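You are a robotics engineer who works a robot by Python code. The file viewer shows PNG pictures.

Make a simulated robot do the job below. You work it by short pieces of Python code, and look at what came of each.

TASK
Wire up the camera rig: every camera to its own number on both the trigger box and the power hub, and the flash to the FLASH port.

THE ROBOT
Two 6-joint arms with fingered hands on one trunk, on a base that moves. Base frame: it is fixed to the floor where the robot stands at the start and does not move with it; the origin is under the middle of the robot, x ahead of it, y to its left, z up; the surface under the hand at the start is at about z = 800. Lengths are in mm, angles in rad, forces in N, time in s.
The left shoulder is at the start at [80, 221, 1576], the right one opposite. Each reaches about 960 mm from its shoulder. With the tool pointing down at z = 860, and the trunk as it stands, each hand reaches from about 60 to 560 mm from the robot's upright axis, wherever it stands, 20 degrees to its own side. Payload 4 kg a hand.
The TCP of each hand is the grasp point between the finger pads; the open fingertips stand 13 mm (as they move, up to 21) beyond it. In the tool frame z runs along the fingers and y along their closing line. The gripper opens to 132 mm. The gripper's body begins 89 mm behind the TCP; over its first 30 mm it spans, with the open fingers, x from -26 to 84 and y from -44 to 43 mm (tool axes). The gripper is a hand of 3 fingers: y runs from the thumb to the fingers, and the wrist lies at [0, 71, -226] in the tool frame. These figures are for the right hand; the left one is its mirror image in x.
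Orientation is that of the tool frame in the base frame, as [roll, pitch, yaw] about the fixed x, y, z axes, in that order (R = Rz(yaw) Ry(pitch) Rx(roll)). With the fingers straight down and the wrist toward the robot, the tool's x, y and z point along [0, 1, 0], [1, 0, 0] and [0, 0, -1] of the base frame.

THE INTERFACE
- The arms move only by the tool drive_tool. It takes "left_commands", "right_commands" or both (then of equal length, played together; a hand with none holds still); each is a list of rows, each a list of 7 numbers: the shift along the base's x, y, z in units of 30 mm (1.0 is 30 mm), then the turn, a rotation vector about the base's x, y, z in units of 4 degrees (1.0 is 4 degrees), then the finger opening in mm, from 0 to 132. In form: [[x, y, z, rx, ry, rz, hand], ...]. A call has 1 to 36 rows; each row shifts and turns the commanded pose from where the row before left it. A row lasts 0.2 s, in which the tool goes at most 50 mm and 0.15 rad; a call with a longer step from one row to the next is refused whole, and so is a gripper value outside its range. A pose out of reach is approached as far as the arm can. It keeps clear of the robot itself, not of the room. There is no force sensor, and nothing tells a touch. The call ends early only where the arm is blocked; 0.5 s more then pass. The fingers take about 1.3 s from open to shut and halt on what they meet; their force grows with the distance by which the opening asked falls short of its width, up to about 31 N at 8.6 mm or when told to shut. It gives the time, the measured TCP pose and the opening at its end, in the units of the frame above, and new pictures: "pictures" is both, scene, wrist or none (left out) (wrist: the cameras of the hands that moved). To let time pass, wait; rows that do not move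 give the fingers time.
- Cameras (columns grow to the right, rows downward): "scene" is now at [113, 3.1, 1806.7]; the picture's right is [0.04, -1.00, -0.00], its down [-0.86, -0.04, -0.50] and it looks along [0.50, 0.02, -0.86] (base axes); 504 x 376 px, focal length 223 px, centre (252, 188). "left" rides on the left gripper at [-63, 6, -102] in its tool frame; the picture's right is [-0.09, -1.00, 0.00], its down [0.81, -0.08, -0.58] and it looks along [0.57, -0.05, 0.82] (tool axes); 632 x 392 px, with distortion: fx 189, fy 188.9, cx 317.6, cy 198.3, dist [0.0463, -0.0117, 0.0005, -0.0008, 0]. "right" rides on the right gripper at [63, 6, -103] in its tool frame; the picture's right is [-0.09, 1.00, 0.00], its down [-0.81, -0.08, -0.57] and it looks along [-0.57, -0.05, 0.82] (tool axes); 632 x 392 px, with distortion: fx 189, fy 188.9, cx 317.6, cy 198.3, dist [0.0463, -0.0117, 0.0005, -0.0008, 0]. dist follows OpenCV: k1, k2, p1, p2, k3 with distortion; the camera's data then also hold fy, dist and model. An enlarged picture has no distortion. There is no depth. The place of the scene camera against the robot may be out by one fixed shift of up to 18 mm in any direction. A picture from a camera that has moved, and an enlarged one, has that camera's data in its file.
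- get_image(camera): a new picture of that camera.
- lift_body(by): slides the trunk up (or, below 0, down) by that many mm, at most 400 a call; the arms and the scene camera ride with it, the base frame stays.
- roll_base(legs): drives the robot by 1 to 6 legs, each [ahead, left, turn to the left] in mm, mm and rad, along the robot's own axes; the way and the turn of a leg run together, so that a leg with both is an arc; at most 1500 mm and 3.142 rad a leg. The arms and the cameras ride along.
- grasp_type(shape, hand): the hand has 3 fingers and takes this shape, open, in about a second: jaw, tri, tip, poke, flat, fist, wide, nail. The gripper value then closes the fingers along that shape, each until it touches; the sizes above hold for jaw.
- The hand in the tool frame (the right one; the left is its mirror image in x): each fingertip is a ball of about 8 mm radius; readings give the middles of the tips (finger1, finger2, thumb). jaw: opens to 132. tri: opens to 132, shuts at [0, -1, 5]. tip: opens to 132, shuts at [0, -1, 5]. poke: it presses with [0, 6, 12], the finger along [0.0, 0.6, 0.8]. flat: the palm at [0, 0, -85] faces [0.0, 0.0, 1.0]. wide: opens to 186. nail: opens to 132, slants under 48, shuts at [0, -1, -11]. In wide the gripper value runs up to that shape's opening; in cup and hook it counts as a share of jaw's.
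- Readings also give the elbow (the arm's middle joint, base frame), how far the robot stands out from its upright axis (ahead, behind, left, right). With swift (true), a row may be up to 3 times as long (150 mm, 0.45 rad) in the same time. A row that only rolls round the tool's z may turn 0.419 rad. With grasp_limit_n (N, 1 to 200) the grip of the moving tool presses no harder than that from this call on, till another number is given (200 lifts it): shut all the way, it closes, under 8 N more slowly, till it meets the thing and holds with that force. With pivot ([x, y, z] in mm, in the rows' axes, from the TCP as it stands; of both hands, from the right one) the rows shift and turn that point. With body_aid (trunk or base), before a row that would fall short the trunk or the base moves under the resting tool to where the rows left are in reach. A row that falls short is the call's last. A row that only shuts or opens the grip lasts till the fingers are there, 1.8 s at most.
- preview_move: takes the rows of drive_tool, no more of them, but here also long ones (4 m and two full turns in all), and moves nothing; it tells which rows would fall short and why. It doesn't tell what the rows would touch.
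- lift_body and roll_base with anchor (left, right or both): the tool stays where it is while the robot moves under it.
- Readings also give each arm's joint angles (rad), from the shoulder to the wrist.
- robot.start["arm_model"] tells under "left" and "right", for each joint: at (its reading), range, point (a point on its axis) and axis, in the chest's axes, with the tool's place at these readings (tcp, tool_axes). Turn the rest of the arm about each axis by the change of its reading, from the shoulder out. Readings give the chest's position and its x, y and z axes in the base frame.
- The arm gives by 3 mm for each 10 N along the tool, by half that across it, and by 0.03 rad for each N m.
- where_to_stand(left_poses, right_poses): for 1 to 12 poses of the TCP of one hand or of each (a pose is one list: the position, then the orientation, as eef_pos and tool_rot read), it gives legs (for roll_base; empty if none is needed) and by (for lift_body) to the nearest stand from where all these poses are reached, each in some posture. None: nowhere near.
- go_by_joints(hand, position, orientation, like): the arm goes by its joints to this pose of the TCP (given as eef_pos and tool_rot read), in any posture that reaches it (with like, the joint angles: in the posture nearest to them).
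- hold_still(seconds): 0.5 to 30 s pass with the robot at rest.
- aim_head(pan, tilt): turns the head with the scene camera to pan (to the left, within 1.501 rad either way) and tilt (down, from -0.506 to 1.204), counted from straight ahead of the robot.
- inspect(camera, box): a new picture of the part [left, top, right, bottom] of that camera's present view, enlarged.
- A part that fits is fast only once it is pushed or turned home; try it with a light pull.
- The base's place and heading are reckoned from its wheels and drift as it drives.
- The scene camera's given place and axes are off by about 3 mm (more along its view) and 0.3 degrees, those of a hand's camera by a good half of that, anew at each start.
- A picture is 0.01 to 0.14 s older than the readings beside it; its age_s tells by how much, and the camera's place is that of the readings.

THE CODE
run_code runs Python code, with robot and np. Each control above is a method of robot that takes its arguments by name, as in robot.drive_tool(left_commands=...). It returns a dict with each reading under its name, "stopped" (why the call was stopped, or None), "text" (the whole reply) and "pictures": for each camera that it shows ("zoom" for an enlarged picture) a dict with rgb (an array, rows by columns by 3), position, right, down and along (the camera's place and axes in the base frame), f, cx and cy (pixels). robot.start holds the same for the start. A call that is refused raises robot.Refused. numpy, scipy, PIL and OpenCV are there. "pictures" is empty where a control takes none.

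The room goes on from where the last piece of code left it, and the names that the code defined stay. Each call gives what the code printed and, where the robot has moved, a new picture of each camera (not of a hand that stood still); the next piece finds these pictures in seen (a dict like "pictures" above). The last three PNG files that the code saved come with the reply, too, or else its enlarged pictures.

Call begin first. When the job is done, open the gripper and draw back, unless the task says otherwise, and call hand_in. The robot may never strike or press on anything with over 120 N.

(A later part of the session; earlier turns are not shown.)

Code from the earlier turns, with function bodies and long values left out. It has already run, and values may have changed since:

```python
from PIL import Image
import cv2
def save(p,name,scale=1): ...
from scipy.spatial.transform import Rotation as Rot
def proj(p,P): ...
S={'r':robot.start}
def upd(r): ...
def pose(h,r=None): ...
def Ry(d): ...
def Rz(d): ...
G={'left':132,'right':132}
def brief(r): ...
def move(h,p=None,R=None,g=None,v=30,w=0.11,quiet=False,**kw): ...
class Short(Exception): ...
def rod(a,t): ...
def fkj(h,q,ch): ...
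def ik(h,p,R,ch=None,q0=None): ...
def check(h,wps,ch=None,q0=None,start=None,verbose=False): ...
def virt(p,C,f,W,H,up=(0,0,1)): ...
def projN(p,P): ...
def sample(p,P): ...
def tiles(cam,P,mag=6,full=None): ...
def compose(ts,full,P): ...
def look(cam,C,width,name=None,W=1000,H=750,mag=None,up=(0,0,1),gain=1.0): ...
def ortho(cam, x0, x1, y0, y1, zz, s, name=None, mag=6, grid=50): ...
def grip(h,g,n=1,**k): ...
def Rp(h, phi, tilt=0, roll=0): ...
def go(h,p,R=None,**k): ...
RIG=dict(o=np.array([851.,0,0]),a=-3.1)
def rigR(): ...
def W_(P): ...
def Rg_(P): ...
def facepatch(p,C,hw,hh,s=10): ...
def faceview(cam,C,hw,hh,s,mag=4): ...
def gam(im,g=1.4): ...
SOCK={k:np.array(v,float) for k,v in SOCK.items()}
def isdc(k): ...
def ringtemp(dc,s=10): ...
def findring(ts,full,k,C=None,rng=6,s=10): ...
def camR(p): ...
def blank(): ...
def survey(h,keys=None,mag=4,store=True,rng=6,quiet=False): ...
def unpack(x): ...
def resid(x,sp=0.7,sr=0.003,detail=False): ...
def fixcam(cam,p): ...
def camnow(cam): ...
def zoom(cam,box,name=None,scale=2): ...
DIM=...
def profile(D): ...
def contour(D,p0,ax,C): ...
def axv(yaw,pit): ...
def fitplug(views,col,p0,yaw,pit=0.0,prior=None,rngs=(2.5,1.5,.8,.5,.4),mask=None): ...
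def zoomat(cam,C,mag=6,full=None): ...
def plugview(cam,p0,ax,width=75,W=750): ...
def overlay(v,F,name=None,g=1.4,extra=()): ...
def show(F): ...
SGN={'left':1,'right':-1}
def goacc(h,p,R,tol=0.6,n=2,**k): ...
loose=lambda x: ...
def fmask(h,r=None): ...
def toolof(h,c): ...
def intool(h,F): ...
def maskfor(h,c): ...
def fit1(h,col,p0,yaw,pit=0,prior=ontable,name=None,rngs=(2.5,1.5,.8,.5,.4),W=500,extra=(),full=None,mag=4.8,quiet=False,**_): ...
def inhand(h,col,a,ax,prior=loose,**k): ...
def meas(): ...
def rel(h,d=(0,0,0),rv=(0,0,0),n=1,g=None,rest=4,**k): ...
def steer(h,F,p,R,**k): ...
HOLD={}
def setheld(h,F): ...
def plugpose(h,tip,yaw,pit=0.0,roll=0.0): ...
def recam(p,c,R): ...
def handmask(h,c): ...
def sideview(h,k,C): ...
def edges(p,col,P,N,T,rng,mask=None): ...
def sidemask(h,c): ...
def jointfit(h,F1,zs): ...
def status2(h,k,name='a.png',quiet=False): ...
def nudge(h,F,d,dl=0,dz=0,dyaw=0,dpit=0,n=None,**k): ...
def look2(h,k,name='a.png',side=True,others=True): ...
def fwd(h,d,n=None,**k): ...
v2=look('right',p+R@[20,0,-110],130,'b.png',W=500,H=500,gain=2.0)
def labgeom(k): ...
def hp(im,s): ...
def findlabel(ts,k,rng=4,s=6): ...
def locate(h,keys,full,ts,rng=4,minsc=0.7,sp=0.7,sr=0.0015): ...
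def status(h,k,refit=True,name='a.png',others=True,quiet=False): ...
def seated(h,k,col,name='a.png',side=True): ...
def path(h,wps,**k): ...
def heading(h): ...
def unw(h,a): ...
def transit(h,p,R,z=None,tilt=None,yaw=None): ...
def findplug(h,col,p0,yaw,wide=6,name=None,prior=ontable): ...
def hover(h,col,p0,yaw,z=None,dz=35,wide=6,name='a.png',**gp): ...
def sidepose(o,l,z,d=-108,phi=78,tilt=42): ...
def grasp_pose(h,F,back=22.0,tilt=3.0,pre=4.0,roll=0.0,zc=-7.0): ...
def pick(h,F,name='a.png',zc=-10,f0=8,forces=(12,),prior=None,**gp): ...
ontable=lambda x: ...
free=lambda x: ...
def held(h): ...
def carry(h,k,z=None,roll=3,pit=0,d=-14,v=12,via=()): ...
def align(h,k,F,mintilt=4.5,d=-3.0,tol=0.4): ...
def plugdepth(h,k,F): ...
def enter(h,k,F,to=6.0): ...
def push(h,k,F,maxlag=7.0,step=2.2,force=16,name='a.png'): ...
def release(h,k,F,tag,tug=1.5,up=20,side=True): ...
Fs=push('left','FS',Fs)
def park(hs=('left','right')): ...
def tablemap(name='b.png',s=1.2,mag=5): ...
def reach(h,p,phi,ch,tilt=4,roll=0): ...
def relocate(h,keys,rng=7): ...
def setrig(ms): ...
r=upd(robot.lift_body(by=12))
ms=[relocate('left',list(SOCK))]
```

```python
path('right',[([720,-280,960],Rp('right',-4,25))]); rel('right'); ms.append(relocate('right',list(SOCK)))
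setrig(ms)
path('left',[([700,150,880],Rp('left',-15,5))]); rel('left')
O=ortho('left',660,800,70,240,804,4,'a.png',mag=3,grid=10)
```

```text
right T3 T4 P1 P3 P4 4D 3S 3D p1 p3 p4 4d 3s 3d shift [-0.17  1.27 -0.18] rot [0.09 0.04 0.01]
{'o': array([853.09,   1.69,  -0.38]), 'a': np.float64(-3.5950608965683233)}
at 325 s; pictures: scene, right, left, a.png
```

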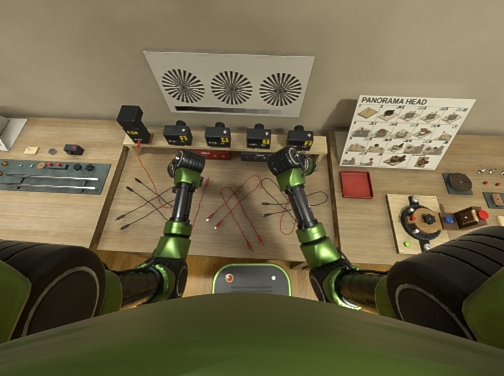

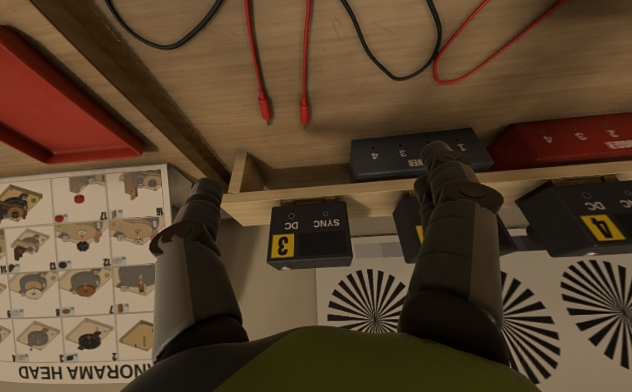

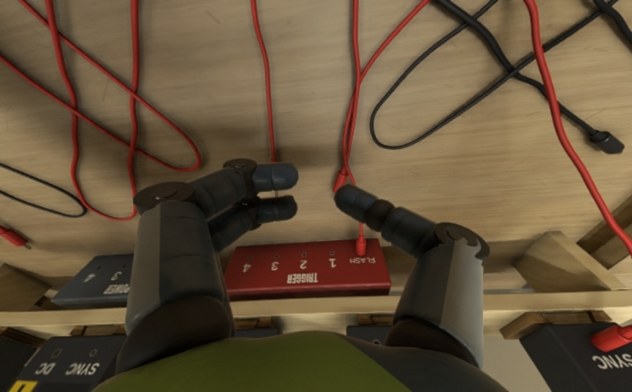

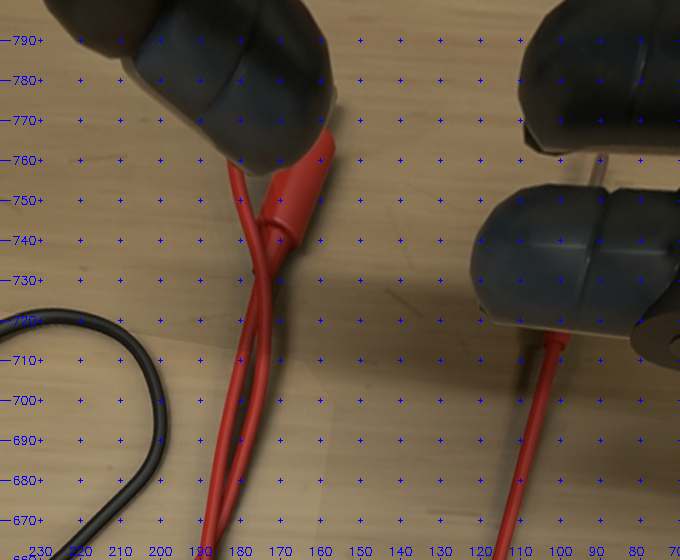

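```python
R=Rp('left',-4,2); G['left']=18
path('left',[([794,183,850],R)]); goacc('left',np.array([794,183,828.]),R); rel('left')
v1=look('left',[794,178,812],130,W=500,H=500,mag=3,up=(1,0,0),gain=1.4)
save(v1,'a.png')
```

```text
at 329 s; pictures: scene, left, a.png
```

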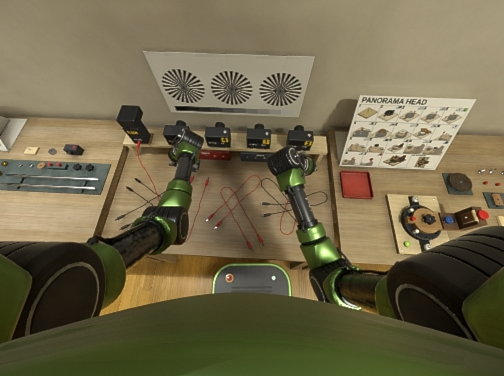

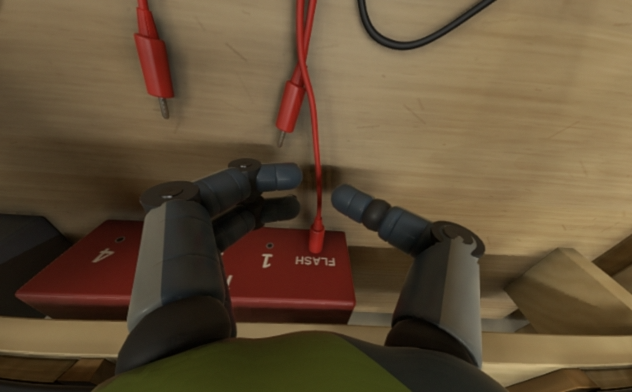

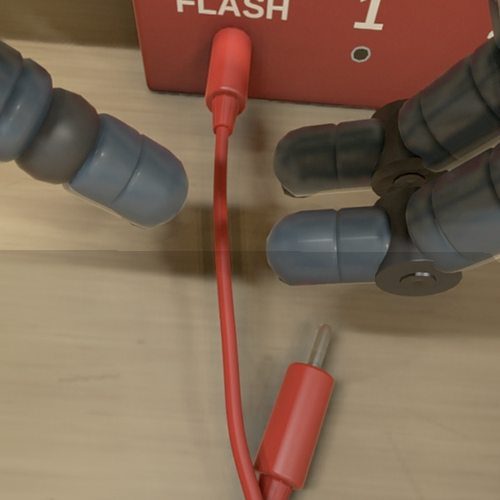

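```python
rel('left',[0,0,-22],n=4); rel('left',[-6,24,0],n=4); rel('left',[-20,18,-1],n=4); rel('left',[-22,8,-1],n=4)
grip('left',26,1); rel('left',[0,-4,0]); rel('left',[0,0,45],n=4)
path('left',[([735,172,850],Rp('left',-22,3))]); rel('left')
O=ortho('left',680,830,110,260,804,4,'a.png',mag=3,grid=10)
```

```text
at 342 s; pictures: scene, left, a.png
```

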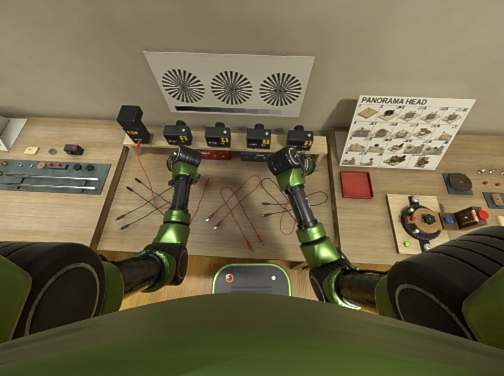

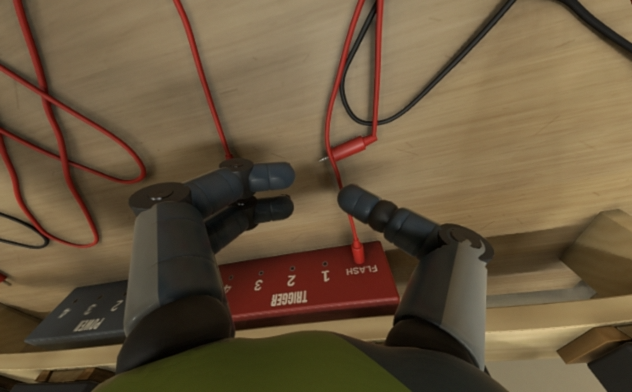

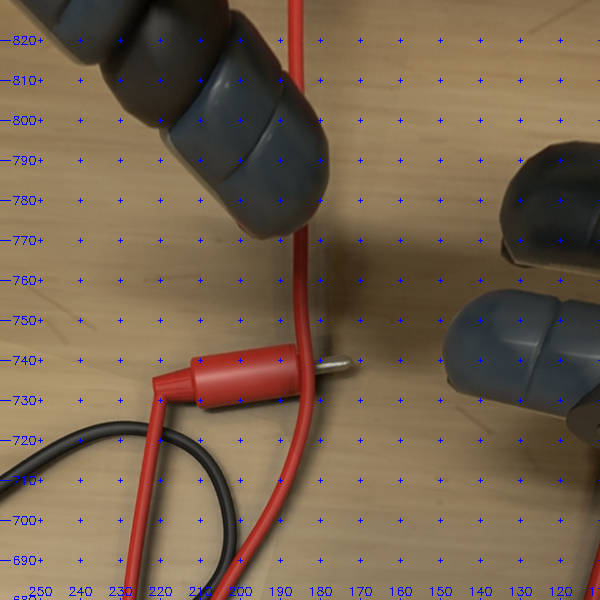

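```python
G['left']=17
w=[([740,200,850],Rp('left',-50,2)),([734,212,830],Rp('left',-73,2))]; print(check('left',w)); path('left',w); goacc('left',np.array([734,212,820.]),Rp('left',-73,2)); rel('left')
v1=look('left',[735,200,806],110,W=450,H=450,mag=3,up=(1,0,0),gain=1.4)
rel('left',[0,0,-14],n=3); grip('left',11,2)
v2=look('left',[735,200,806],110,W=450,H=450,mag=3,up=(1,0,0),gain=1.4)
Image.fromarray(np.hstack([v1['rgb'],v2['rgb']])).save('a.png'); print(brief(S['r']))
```

```text
{'q': array([ 0.2 ,  0.04,  0.  ,  1.47, -0.05, -0.82, -3.01]), 'marg': np.float64(-0.004), 'err': np.float64(0.0), 'minw': np.float64(0.82)}
path bad {'q': array([ 0.2 ,  0.04,  0.  ,  1.47, -0.05, -0.82, -3.01]), 'marg': np.float64(-0.004), 'err': np.float64(0.0), 'minw': np.float64(0.82)}
[740. 200. 850.] [ 0.1   0.06  0.    1.5  -0.42 -0.99 -2.4 ] 0.0 0.6
[734. 212. 830.] [ 0.2   0.04  0.    1.47 -0.05 -0.82 -3.01] 0.0 -0.0
Traceback (most recent call last):
  File "code67", line 3, in <module>
    w=[([740,200,850],Rp('left',-50,2)),([734,212,830],Rp('left',-73,2))]; print(check('left',w)); path('left',w); goacc('left',np.array([734,212,820.]),Rp('left',-73,2)); rel('left')
                                                                                                   ~~~~^^^^^^^^^^
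  File "code50", line 4, in path
    if c['err']>1 or c['marg']<0.02: print('path bad',c); check(h,wps,verbose=True); raise Short()
                                                                                     ^^^^^^^^^^^^^
Short
at 342 s; pictures: none, as the robot has not moved
```

```python
G['left']=18; R=Rp('left',-69,2)
w=[([740,200,850],Rp('left',-50,2)),([734,212,830],R)]; path('left',w); goacc('left',np.array([734,212,820.]),R); rel('left')
v1=look('left',[735,200,806],110,W=450,H=450,mag=3,up=(1,0,0),gain=1.4)
rel('left',[0,0,-14],n=3); grip('left',11,2)
v2=look('left',[735,200,806],110,W=450,H=450,mag=3,up=(1,0,0),gain=1.4)
Image.fromarray(np.hstack([v1['rgb'],v2['rgb']])).save('a.png'); print(brief(S['r']))
```

```text
t=350.4 stop=None | l [734.4 213.  805.1] rpy[179.6  -1.4 -68.6] gap 11.3 | r [ 719.6 -278.1  960.5] rpy[-179.7   25.   176.1] gap 131.8
at 351 s; pictures: scene, left, a.png
```

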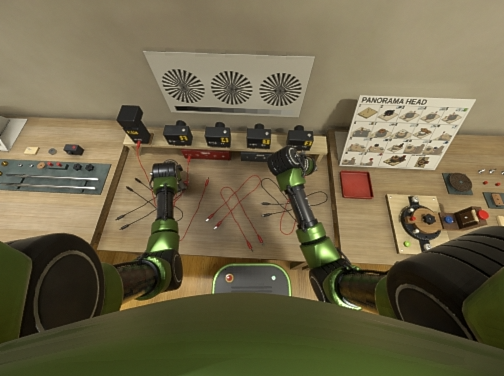

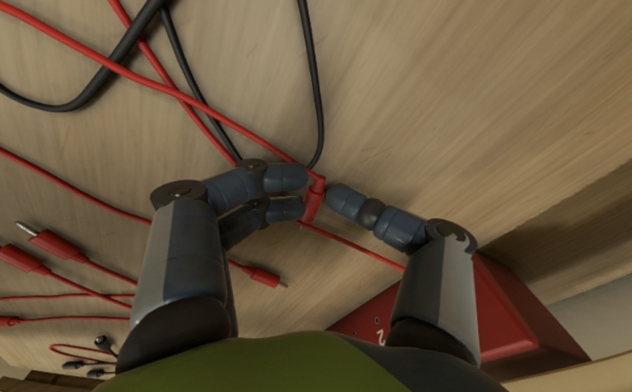

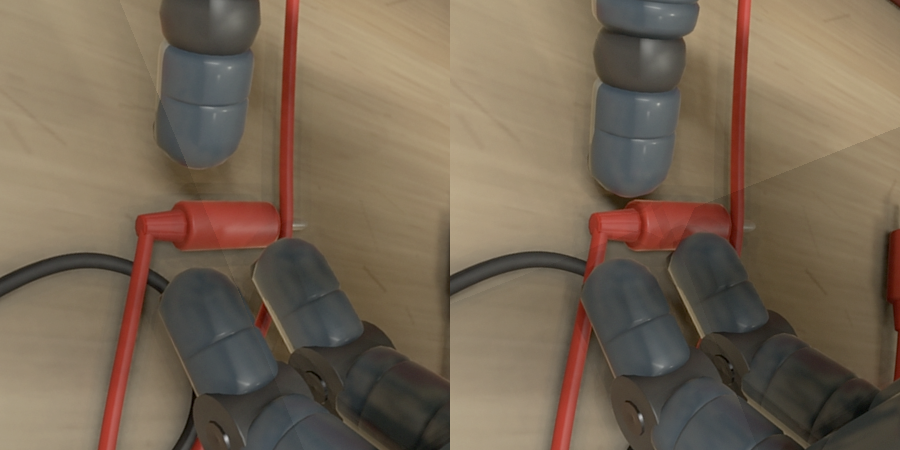

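```python
path('left',[([752,222,805],Rp('left',-60,2)),([768,238,803],Rp('left',-25,2)),([780,246,802.5],Rp('left',15,2))],v=6,w=0.08); rel('left')
grip('left',24,2); rel('left',[0,0,35],n=3)
F=findplug('left','red',[802,251],8,wide=9,name='a.png')
```

```text
red shoulder [811.22 249.63 805.74] yaw 21.0 pit -0.1 n 207/208 sd [0.07 0.03 0.09] {0: (50, 0.02), 1: (48, -0.05), 2: (52, -0.05), 3: (13, 0.0), 4: (8, 0.03), 5: (16, -0.04), 6: (20, 0.0)}
at 360 s; pictures: scene, left, a.png
```

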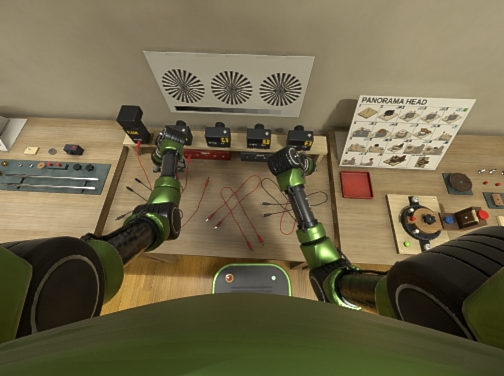

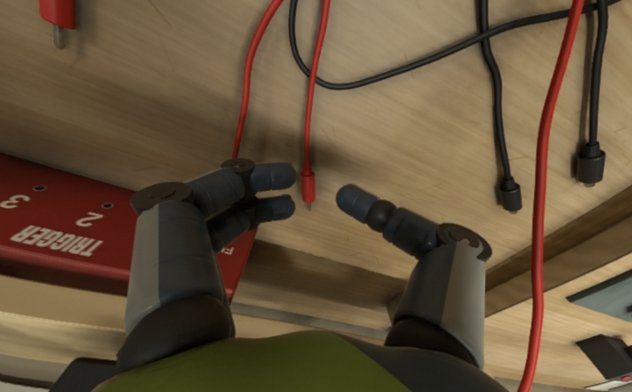

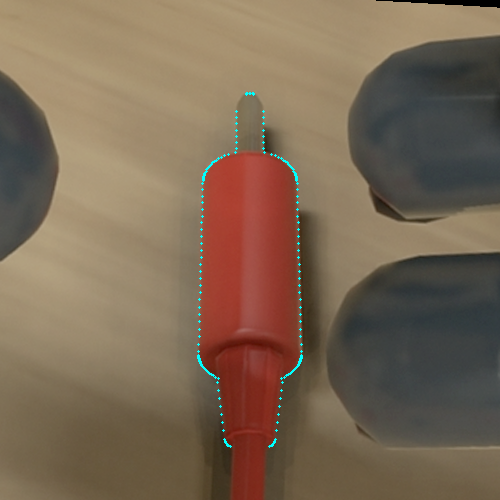

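```python
Fb=pick('left',F,name='b.png'); assert S['r']['left_finger_gap']>5.3
def toside(o,l,z,**k):
    p,R=sidepose(o,l,z,**k); p0=pose(o)[0]
    if Rg_(p0)[0]>-100: path(o,[(W_([-105,*Rg_(p0)[1:]]),pose(o)[1])])
    path(o,transit(o,p,R)); rel(o)
p0,R0=pose('left')
carry('left','2S',via=[(p0+[-5,0,40],R0)])
toside('right',-70,950)
Fs=status2('left','2S')
```

```text
above [21.98 -0.76 -1.76] [810.92 249.43 805.13] 185
down [21.63 -2.1  -5.39] 183 zmid -6.6
gaps [7.7, 7.3, 6.5]
  in tool [20.45 -1.58 -6.19] yaw -4.9 dip 2.5 tip [33.49 -2.69 -5.6 ] n 99 | world [808.93 248.03 813.93] 22.3 0.3
  zmid -7.1
gaps [6.5, 6.0, 6.0, 6.0]
2S tip(d,l,z) [-13.74   1.05  -1.05] yaw -0.6 pit 0.6 n 107 side 33 | mono [-15.19   1.17  -0.09] -0.1 | slip [ 1.16 -0.25  1.07] rings 2S 2D T2 T3 T4 2s 2d fs t3 t4 9
at 384 s; pictures: scene, right, left, b.png, a.png
```

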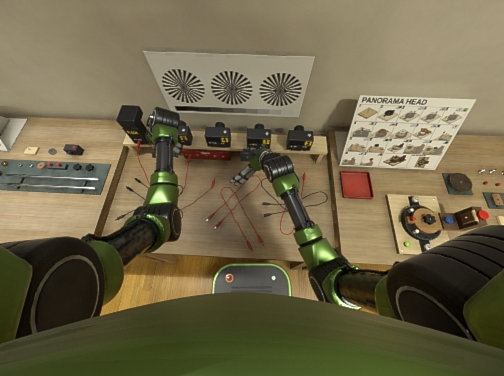

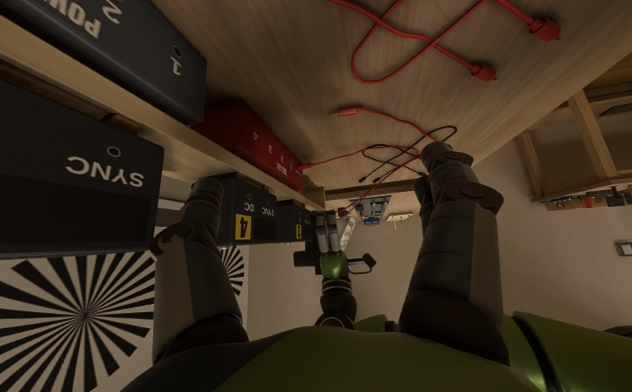

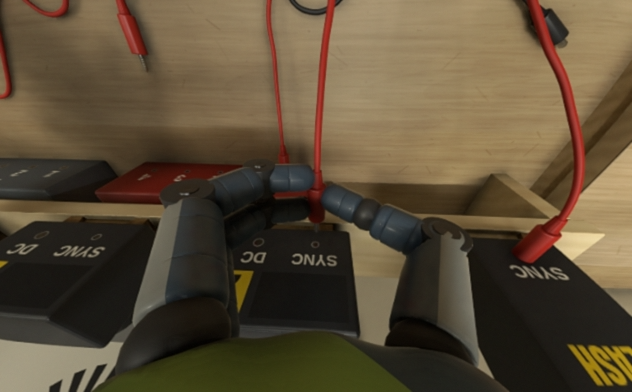

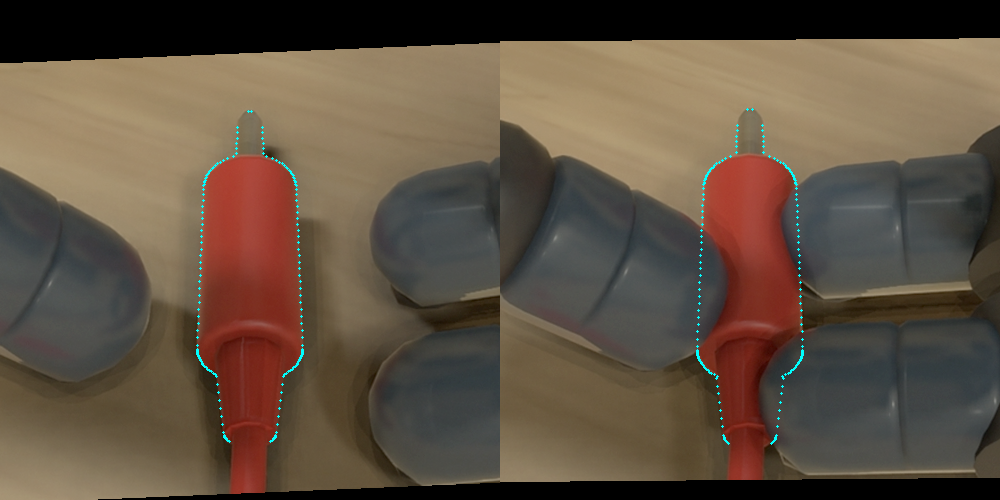

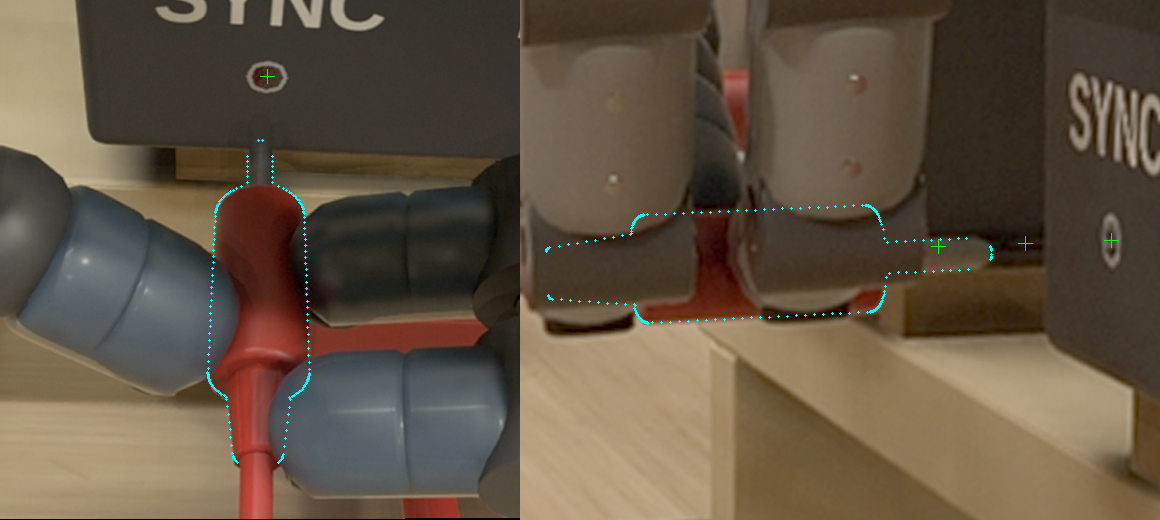

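```python
def status(h,k,refit=True,name='a.png',others=True,quiet=False,_s=status):
    F=_s(h,k,refit=refit,name=name,others=others,quiet=True)
    if not quiet: print(k,F['tip'],'y%.1f p%.1f'%(F['ry'],F['rp']),len(F['rings'].split()))
    return F
def enter(h,k,F,to=5.5):
    nudge(h,F,2.5,n=3); F=status(h,k,refit=False,name=None); im0=F['im']; lv=(DIM[F['col']]['Lp']+20); E=plugdepth(h,k,F); d1=DIM[F['col']]['Lp']-E['gap']
    Image.fromarray(im0).save('a.png')
    if F['tip'][0]<1.1 or d1<0.6: print('not in? plug depth %.1f'%d1); F['cmd']=2.5; S['F']=F; raise Short()
    nudge(h,F,F['tip'][0]+(to-2.5),dl=0.6*lv*np.radians(F['ry']),dz=0.6*lv*np.radians(F['rp']),n=3); F=status(h,k,refit=False,name=None)
    E=plugdepth(h,k,F); d2=DIM[F['col']]['Lp']-E['gap']; print('plug depth %.1f, %.1f n %d'%(d1,d2,E['n'])); F['cmd']=to; S['F']=F
    Image.fromarray(np.hstack([im0,overlay(F['v'],E,extra=[W_(SOCK[k])])])).save('a.png')
    if d2<2.3: print('not in?'); raise Short()
    return F
def insert(h,k,F,tag,mintilt=4.5,side=True,**kw):
    F=align(h,k,F,mintilt=mintilt); F=enter(h,k,F,**kw); F=push(h,k,F); S['F']=F
    if F['E']['gap']>0.5: print('not home'); raise Short()
    return release(h,k,F,tag,side=side)
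Fz=insert('left','2S',Fs,'B',mintilt=2.5)
```

```text
dip 2.4, plug pitch 0.1
2S [-6.03 -0.26  0.07] y-0.1 p0.0 13
2S [-4.04  0.29  0.16] y-0.0 p0.0 12
2S [ 3.21 -0.05 -0.51] y0.0 p0.1 3
2S [4.77 0.18 0.36] y-0.0 p0.0 8
plug depth 2.5, 4.1 n 92
cmd 7.7 hand [8.13 0.44 0.53] plug gap 7.2 n 101 grip 5.6 8
cmd 9.9 hand [8.84 0.18 0.09] plug gap 7.2 n 94 grip 5.6 8
cmd 12.1 hand [ 9.18 -0.06  0.14] plug gap 7.1 n 93 grip 4.0 8
cmd 14.3 hand [ 9.5  -0.17 -0.54] plug gap 7.2 n 90 grip 4.0 9
cmd 16.5 hand [ 9.71 -0.27 -0.78] plug gap 7.1 n 87 grip 4.1 9
lag limit
not home
Traceback (most recent call last):
  File "code71", line 19, in <module>
    Fz=insert('left','2S',Fs,'B',mintilt=2.5)
  File "code71", line 17, in insert
    if F['E']['gap']>0.5: print('not home'); raise Short()
                                             ^^^^^^^^^^^^^
Short
at 398 s; pictures: scene, left, a.png
```

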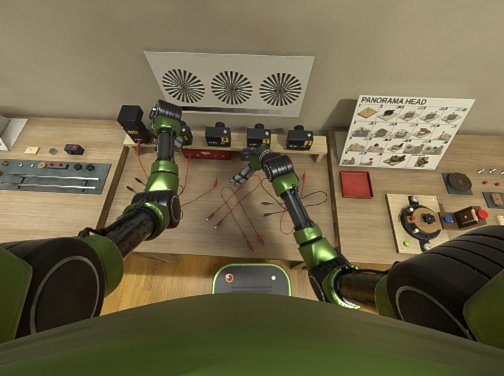

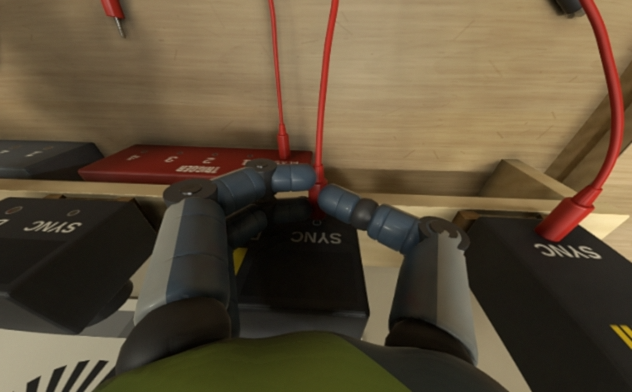

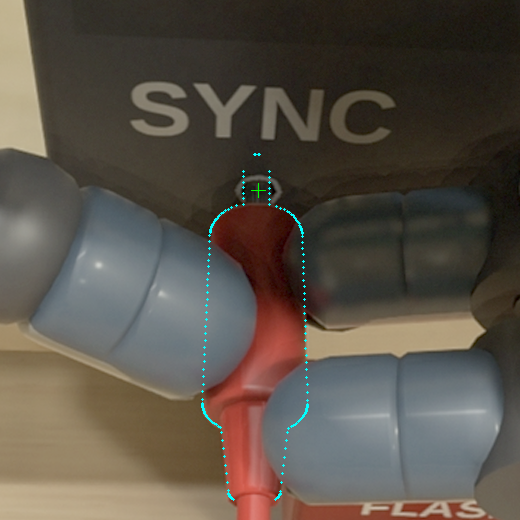

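```python
Fs=S['F']; a=look2('left','2S',None)['im']; fwd('left',-6); Fs=look2('left','2S',None); Image.fromarray(np.vstack([a,Fs['im']])).save('a.png'); print(S['r']['left_fingertips'])
```

```text
2S tip [ 9.71 -0.27 -0.78] yaw 0.0 pit -0.2 2S T1 T2 4S 2s t1 fs t2 4s gap 4.1
2S tip [ 9.48 -0.02  0.19] yaw -0.0 pit -0.0 2S T1 T2 4S 2s t1 fs t2 gap 3.7
[[-11.9, 9.0, -11.0], [11.8, 8.7, -11.4], [0.9, -10.0, -12.6]]
at 400 s; pictures: scene, a.png
```

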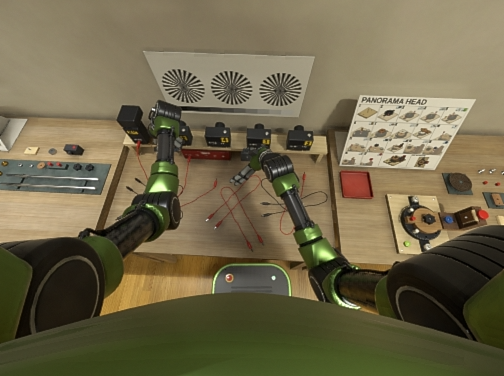

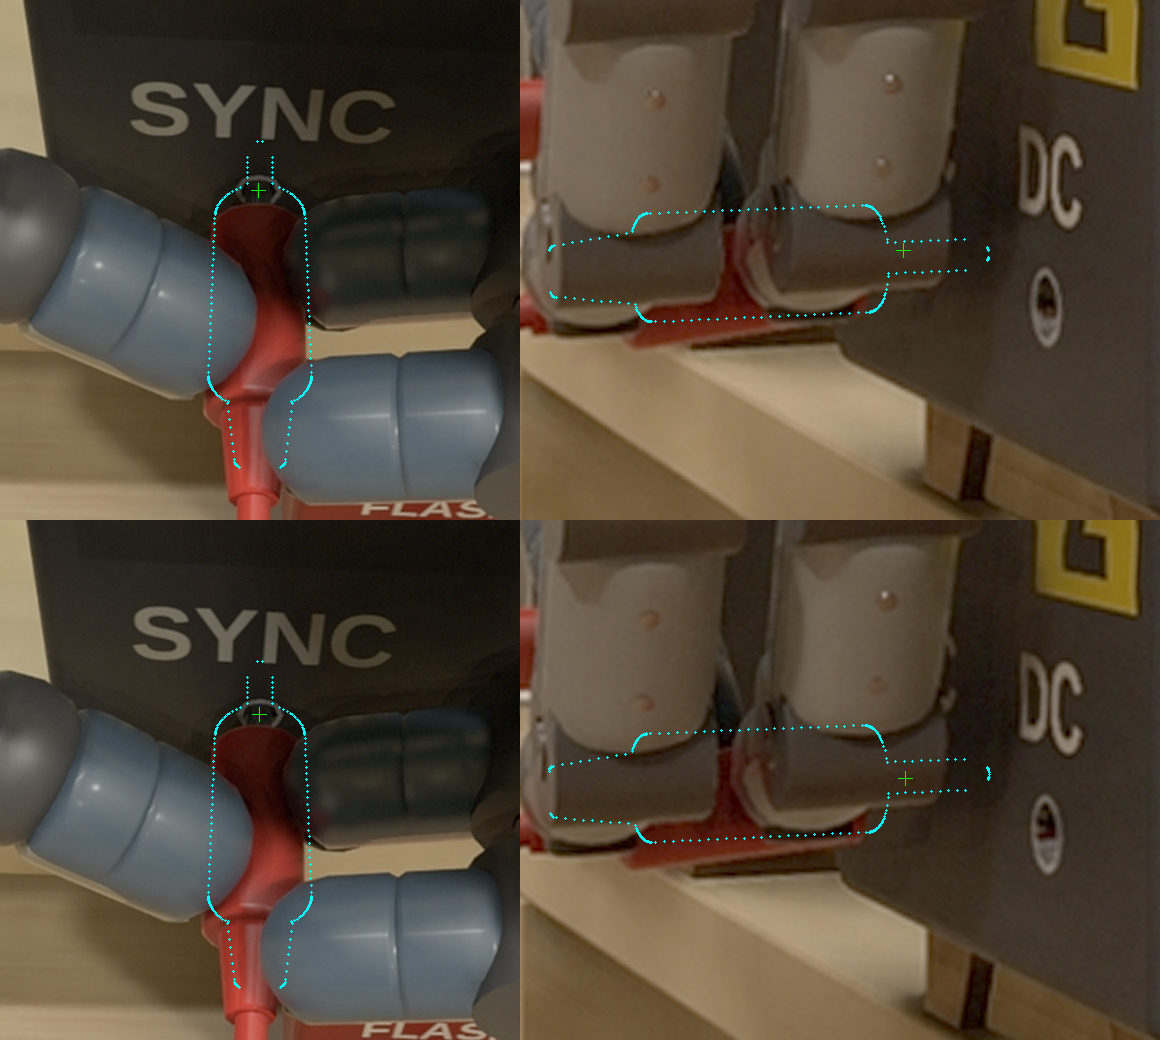

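```python
def freeplug(h,k,col,gap0=6,side=True,name='a.png'):
    """pose of a plug that sticks in socket k, fingers open"""
    F=status(h,k,refit=False,name=None,quiet=True); full=camnow(h); n=rigR()[:,0]; S0=W_(SOCK[k]); c=F['zoom']['position']; Rc=camR(F['zoom'])
    zp=recam(zoomat(h,S0-(gap0+16)*n,4.5,full),c,Rc); views=[zp]; m1=maskfor(h,zp); cs=np.zeros(3)
    if side: zs,_,_=sideview(h,k,S0-20*n); views.append(zs); cs=np.array(zs['position']); m2=sidemask(h,zp)
    def mk(P,C): return m2(P,C)*(mk.T!=3)*(mk.T!=4)*2 if np.allclose(C,cs) else m1(P,C)*(mk.T!=3)*(mk.T!=4)
    def pr(x):
        ax=rigR().T@axv(x[3],x[4]); q=Rg_(x[:3])-SOCK[k]; q=q+ax*(2-q[0])/ax[0]; return np.array([q[1]/0.2,q[2]/0.2,(x[3]-np.radians(RIG['a']))/0.06,x[4]/0.08])
    best=None
    for g in (gap0-2,gap0,gap0+2):
        for pt in (0,0.05,0.1):
            E=fitplug(views,col,S0-g*n-[0,0,(g+2)*pt],np.radians(RIG['a']),pt,prior=pr,mask=mk,rngs=(1.5,1,.6,.4))
            if best is None or E['n']>best['n']: best=E
    E=best; E['zoom']=zp; E['gap']=-(Rg_(E['p'])-SOCK[k])[0]; print('plug',Rg_(E['p'])-SOCK[k],'yaw %.1f pit %.1f n %d'%(E['yaw']-RIG['a'],E['pit'],E['n']))
    C=E['p']-10*E['ax']; im=overlay(virt(zp,C,520*np.linalg.norm(C-c)/65,520,520,up=n),E,extra=[S0])
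    if side: im=np.hstack([im,overlay(virt(zs,C,640*np.linalg.norm(C-cs)/70,640,520),E,extra=[S0],g=1.7)])
    Image.fromarray(im).save(name); return E
fwd('left',-1); grip('left',19,3); rel('left',rigR()@[-3,0,-3],n=2)
E=freeplug('left','2S','red',6.5)
```

```text
plug [-6.24  0.14  0.05] yaw -0.7 pit 3.2 n 179
at 404 s; pictures: scene, left, a.png
```

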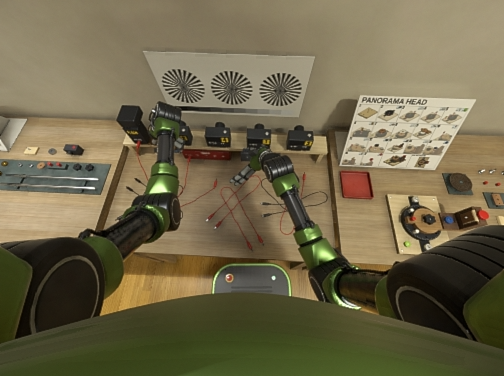

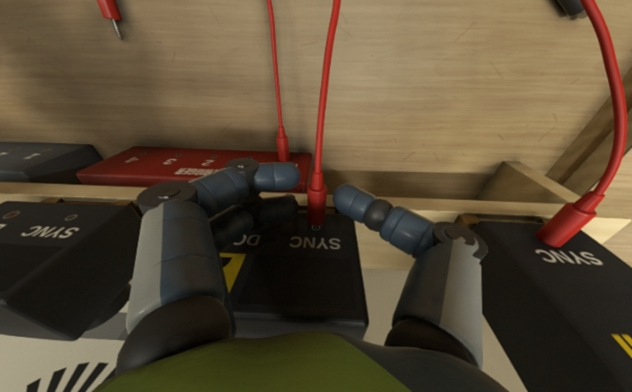

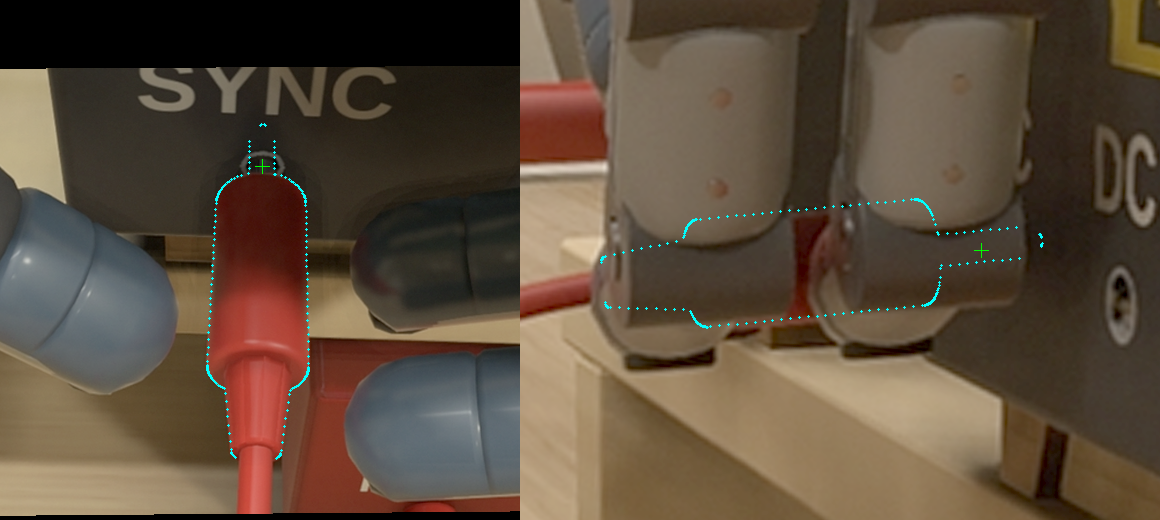

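```python
def regrip(h,k,E,dip=2.5,back=22.5,zc=-9.3,roll=3,force=16,level=True):
    col=E['col']; sg=1 if h=='right' else -1; Lp=DIM[col]['Lp']
    R=Rp(h,E['yaw']+sg*4,dip+E['pit'],sg*roll); p=E['p']-back*E['ax']-R@np.array([0,-0.5,zc])
    HOLD[h]=dict(col=col,a=R.T@(E['p']-p),axt=R.T@E['ax']); tgt=Rg_(E['p']+Lp*E['ax'])-SOCK[k]
    steer(h,E,p,R,n=3); F=status(h,k,refit=False,name=None)
    if np.abs(F['tip']-tgt).max()>0.7: nudge(h,F,*tgt); F=status(h,k,refit=False,name=None)
    p,R=toolof(h,F['zoom']); HOLD[h]=dict(col=col,a=R.T@(E['p']-p),axt=R.T@E['ax']); print('hold',HOLD[h]['a'])
    grip(h,0,1,grasp_limit_n=8); grip(h,0,4); r=grip(h,0,4,grasp_limit_n=force); print('gap',r[h+'_finger_gap'])
    F=status(h,k,refit=False,name=None)
    nudge(h,F,tgt[0],dyaw=-F['ry'],dpit=-F['rp'],n=2); F=status(h,k,refit=False,name=None); F['cmd']=tgt[0]; return F
def push(h,k,F,maxlag=7.0,step=2.2,force=16,name='a.png'):
    Lp=DIM[F['col']]['Lp']; cmd=F['cmd']; lv=Lp+20; g0=grip(h,0,3,grasp_limit_n=force)[h+'_finger_gap']; E=None; last=99
    for i in range(12):
        lag=cmd-F['tip'][0]; s_=min(step,maxlag-lag)
        if s_<0.7: print('lag limit'); break
        dl=np.clip(0.6*(lv*np.radians(F['ry'])-F['tip'][1]),-.8,.8); dz=np.clip(0.6*(lv*np.radians(F['rp'])+F.get('zb',0.5)-F['tip'][2]),-.8,.9); zb=F.get('zb',0.5)
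        rel(h,rigR()@[s_,dl,dz],n=2); cmd+=s_; F=status(h,k,refit=False,name=None,quiet=True); F['zb']=zb; E=plugdepth(h,k,F)
        print('cmd %.1f hand'%cmd,F['tip'],'plug gap %.1f n %d grip %.1f'%(E['gap'],E['n'],S['r'][h+'_finger_gap']),len(F['rings'].split())); held(h)
        if E['gap']<0.2 and F['tip'][0]>Lp-0.8 and cmd-F['tip'][0]>1.5: print('home'); break
        if F['tip'][0]>Lp+3.5: print('hand far'); break
        if F['tip'][0]-(Lp-E['gap'])>2.6 and E['gap']>3 and cmd-F['tip'][0]>2: print('slipping'); break
    F['cmd']=cmd; F['E']=E
    if E is not None: Image.fromarray(overlay(F['v'],E,extra=[W_(SOCK[k])],g=1.7)).save(name)
    return F
Fs=regrip('left','2S',E); Fs=push('left','2S',Fs); S['F']=Fs
if Fs['E']['gap']<0.5: Fz=release('left','2S',Fs,'B')
```

```text
2S [6.57 0.26 0.6 ] y-0.4 p3.2 5
hold [22.73 -1.92 -8.54]
gap 5.9
2S [6.81 0.11 0.67] y-0.7 p3.2 5
2S [6.82 0.05 0.54] y-0.0 p0.2 7
cmd 9.0 hand [ 6.98 -0.1   0.4 ] plug gap 5.9 n 93 grip 5.9 7
cmd 11.2 hand [ 8.09  0.41 -0.41] plug gap 5.4 n 88 grip 6.0 7
cmd 13.4 hand [ 9.21  0.24 -0.46] plug gap 4.4 n 88 grip 6.0 7
cmd 15.6 hand [10.02  0.29 -0.05] plug gap 3.7 n 86 grip 6.0 7
cmd 17.0 hand [12.58  0.21  0.1 ] plug gap 1.0 n 88 grip 6.0 6
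cmd 19.2 hand [14.16  0.48  0.37] plug gap -0.6 n 84 grip 5.9 7
home
after light pull, hand [13.32  0.32  0.66]
2S shoulder [ 0.66 -0.16  0.18] yaw 1.1 pit 1.1 n 172 2s 2d
at 425 s; pictures: scene, left, a.png
```

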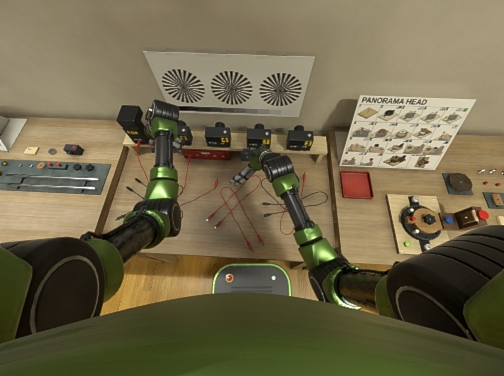

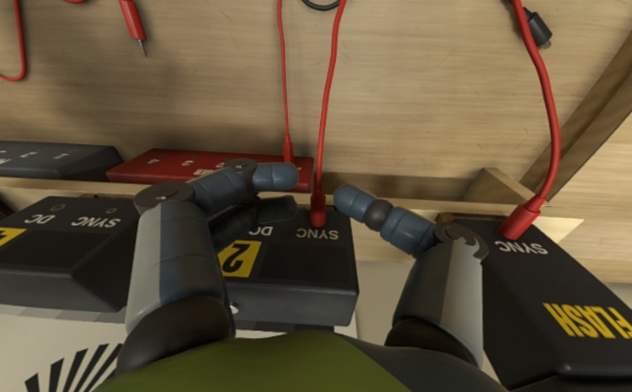

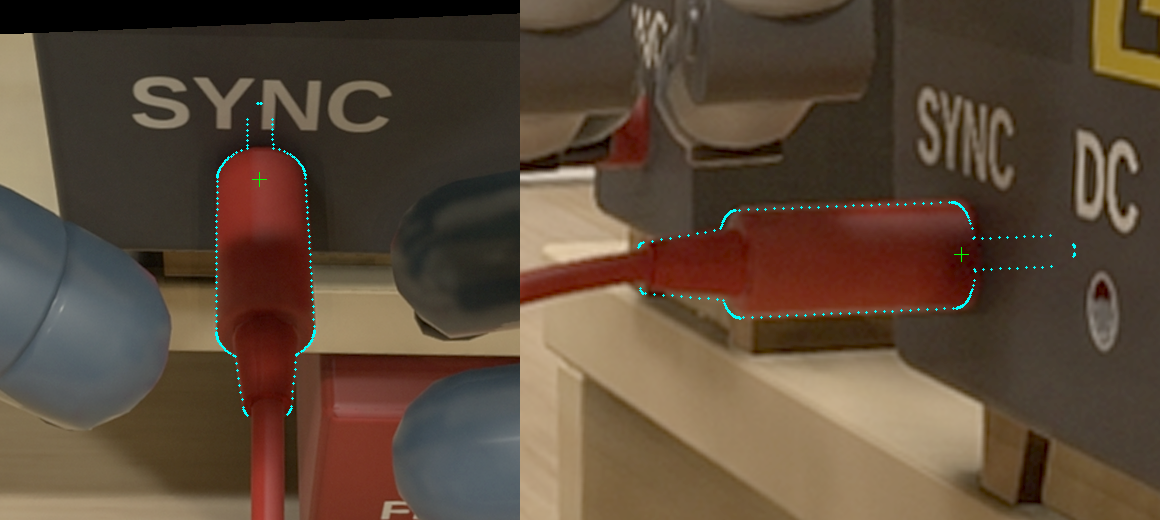

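```python
def park(hs=('left','right')):
    for h in hs:
        sg=1 if h=='left' else -1; p,R=pose(h); b=np.array(S['r']['robot x, y, heading']); q=Rg_(p)
        if q[0]>-90: path(h,[(W_([max(q[0]-70,-120),q[1],p[2]+25]),R)],v=15)
        path(h,transit(h,[b[0]+450,b[1]+sg*600,1030],Rp(h,0,28),z=max(1000,pose(h)[0][2])))
park(); M=tablemap('a.png',1.1)
```

```text
at 437 s; pictures: scene, right, left, a.png
```

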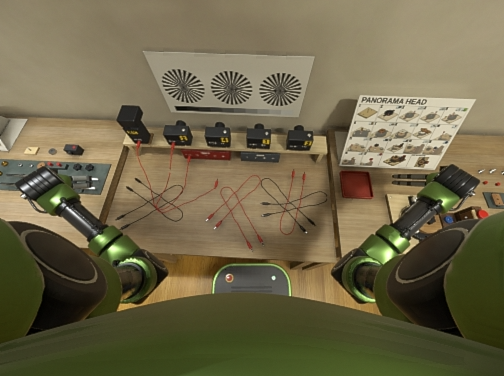

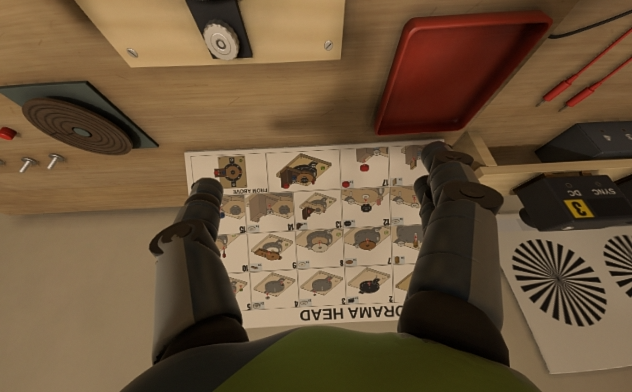

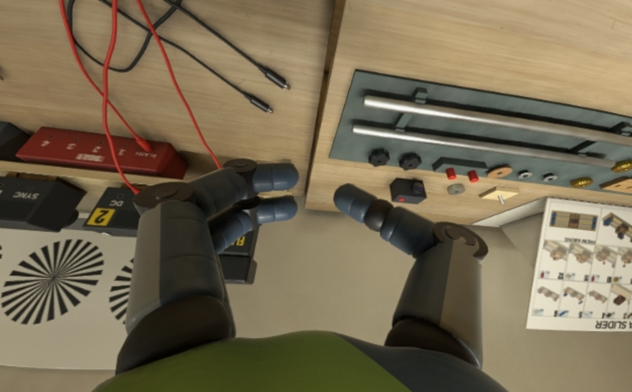

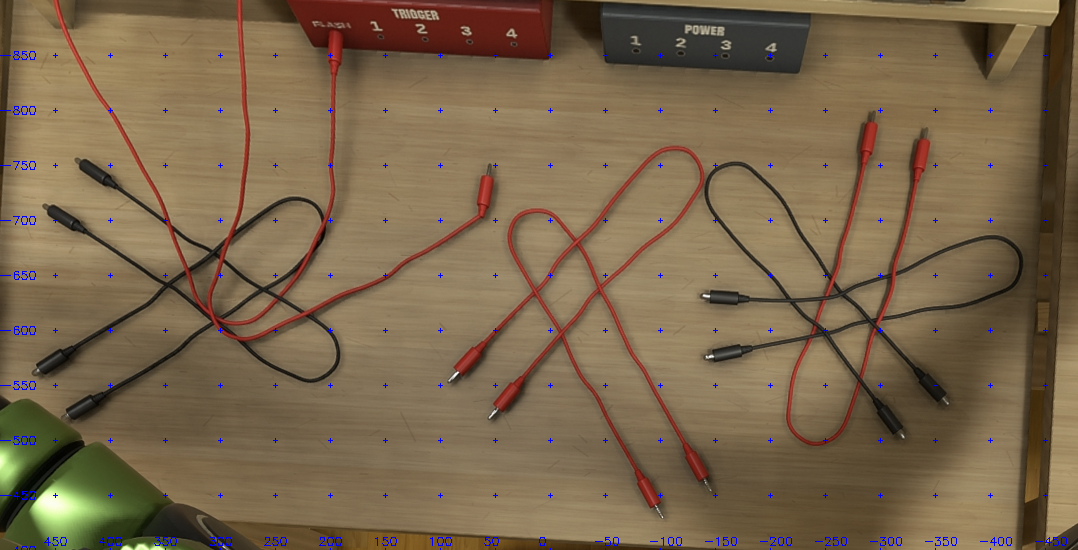

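```python
def putdown(h,shoulder,yaw,z=None,v=12):
    H=HOLD[h]; Lp=DIM[H['col']]['Lp']; tip=np.array([*shoulder,807.0])+Lp*axv(np.radians(yaw),0)
    dip=np.degrees(np.arcsin(H['axt'][2])); p,R=plugpose(h,tip,yaw,max(0,2-dip),0); p[2]=max(p[2],801.0)
    path(h,transit(h,p+[0,0,10],R,z),v=v,w=0.07); held(h); move(h,p,R,v=4,quiet=True); rel(h); grip(h,22,3); rel(h,[0,0,35],n=3)
F=hover('left','red',[741,57],-8,z=900,name='b.png'); assert F['n']>150
Fb=pick('left',F,name='b.png')
putdown('left',[770,150],0,z=822)
F=findplug('left','red',[770,150],0,name='a.png'); PB=F
```

```text
red shoulder [740.84  51.13 805.8 ] yaw -10.2 pit -0.1 n 197/210 sd [0.07 0.02 0.09] {0: (50, 0.06), 1: (48, -0.01), 2: (52, -0.02), 3: (14, -0.1), 4: (8, -0.04), 5: (14, -0.01), 6: (11, -0.02)}
above [21.12 -2.42 -1.13] [741.07  50.72 804.33] 171
down [22.22 -1.92 -6.2 ] 167 zmid -7.7
gaps [6.6, 6.4, 5.7]
  in tool [21.27 -1.98 -5.71] yaw -5.1 dip 4.5 tip [34.27 -3.14 -4.67] n 79 | world [739.88  49.68 815.05] -9.1 -1.1
  zmid -7.4
red shoulder [771.03 141.26 805.67] yaw -6.3 pit -0.1 n 196/208 sd [0.07 0.02 0.09] {0: (41, -0.01), 1: (46, -0.08), 2: (52, -0.04), 3: (13, -0.09), 4: (8, -0.16), 5: (16, -0.03), 6: (20, -0.04)}
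at 461 s; pictures: scene, left, b.png, a.png
```

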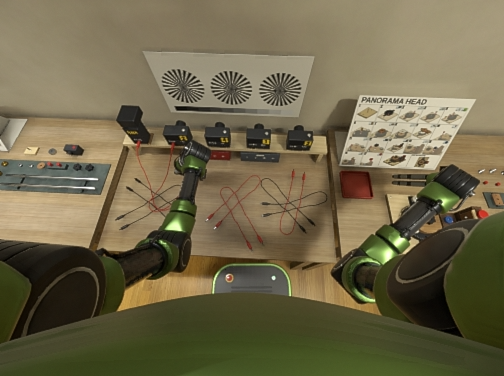

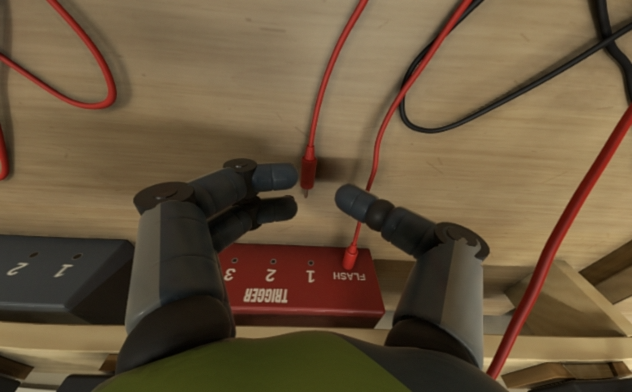

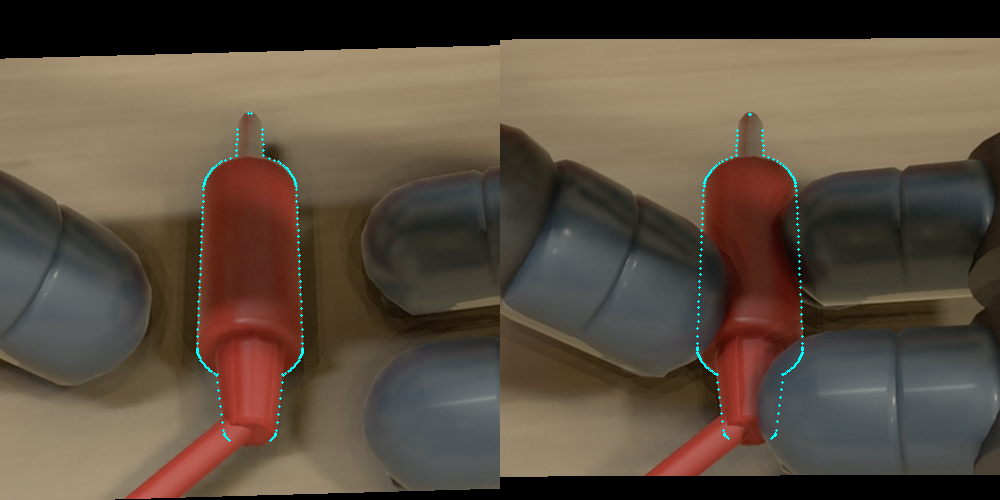

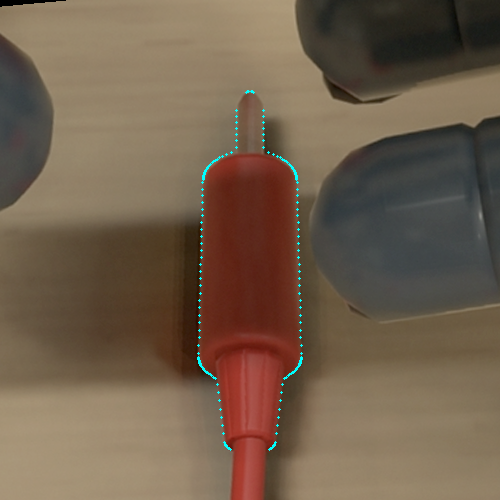

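```python
def transit(h,p,R,z=None,lean=None):
    """waypoints: up, across (turning the right way round, leaning forward if the wrist needs it), down"""
    p0,R0=pose(h); p=np.array(p,float); z=max(p0[2],p[2]) if z is None else z; a0=heading(h); v=R[:,0]*SGN[h]; a1=unw(h,np.degrees(np.arctan2(v[1],v[0])))
    A0=Rz(-a0)@R0; A1=Rz(-a1)@R; rv=Rot.from_matrix(A1@A0.T).as_rotvec(); best=None
    for lam in ([0,8,16,24,32] if lean is None else [lean]):
        w=[]; L=Ry(-lam)
        if z>p0[2]+2: w.append((np.r_[p0[:2],z],(Ry(-min(lam,(z-p0[2])/3))@R0)))
        n=max(2 if lam else 1,int(np.ceil(abs(a1-a0)/45)))
        for i in range(1,n+1):
            t=i/n; Li=L if i<n else Ry(-min(lam,(z-p[2])/3)); w.append((np.r_[p0[:2]+(p[:2]-p0[:2])*t,z],Li@Rz(a0+(a1-a0)*t)@Rot.from_rotvec(rv*t).as_matrix()@A0))
        if z>p[2]+2: w.append((p,R))
        c=check(h,w); m=c['marg'] if c['err']<1 and c['minw']>0.2 else -9
        if m>0.06: return w
        if best is None or m>best[0]: best=(m,w)
    return best[1]
v=ortho('scene',560,720,-80,50,804,4,None,mag=6,grid=0)
F=hover('left','red',[440,-101],-157,z=880,name=None,wide=9)
Image.fromarray(np.hstack([cv2.resize(v['rgb'],(406,500)),F['im']])).save('a.png'); print(S['r']['left_joint angles'])
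```

```text
red shoulder [ 440.53 -101.05  805.85] yaw -151.7 pit -0.0 n 216/218 sd [0.06 0.03 0.09] {0: (50, 0.04), 1: (50, 0.02), 2: (54, 0.0), 3: (14, -0.0), 4: (8, 0.0), 5: (18, -0.04), 6: (22, -0.01)}
[-0.707, -0.422, 0.0, 1.899, 0.466, -0.925, 2.454]
at 474 s; pictures: scene, left, a.png
```

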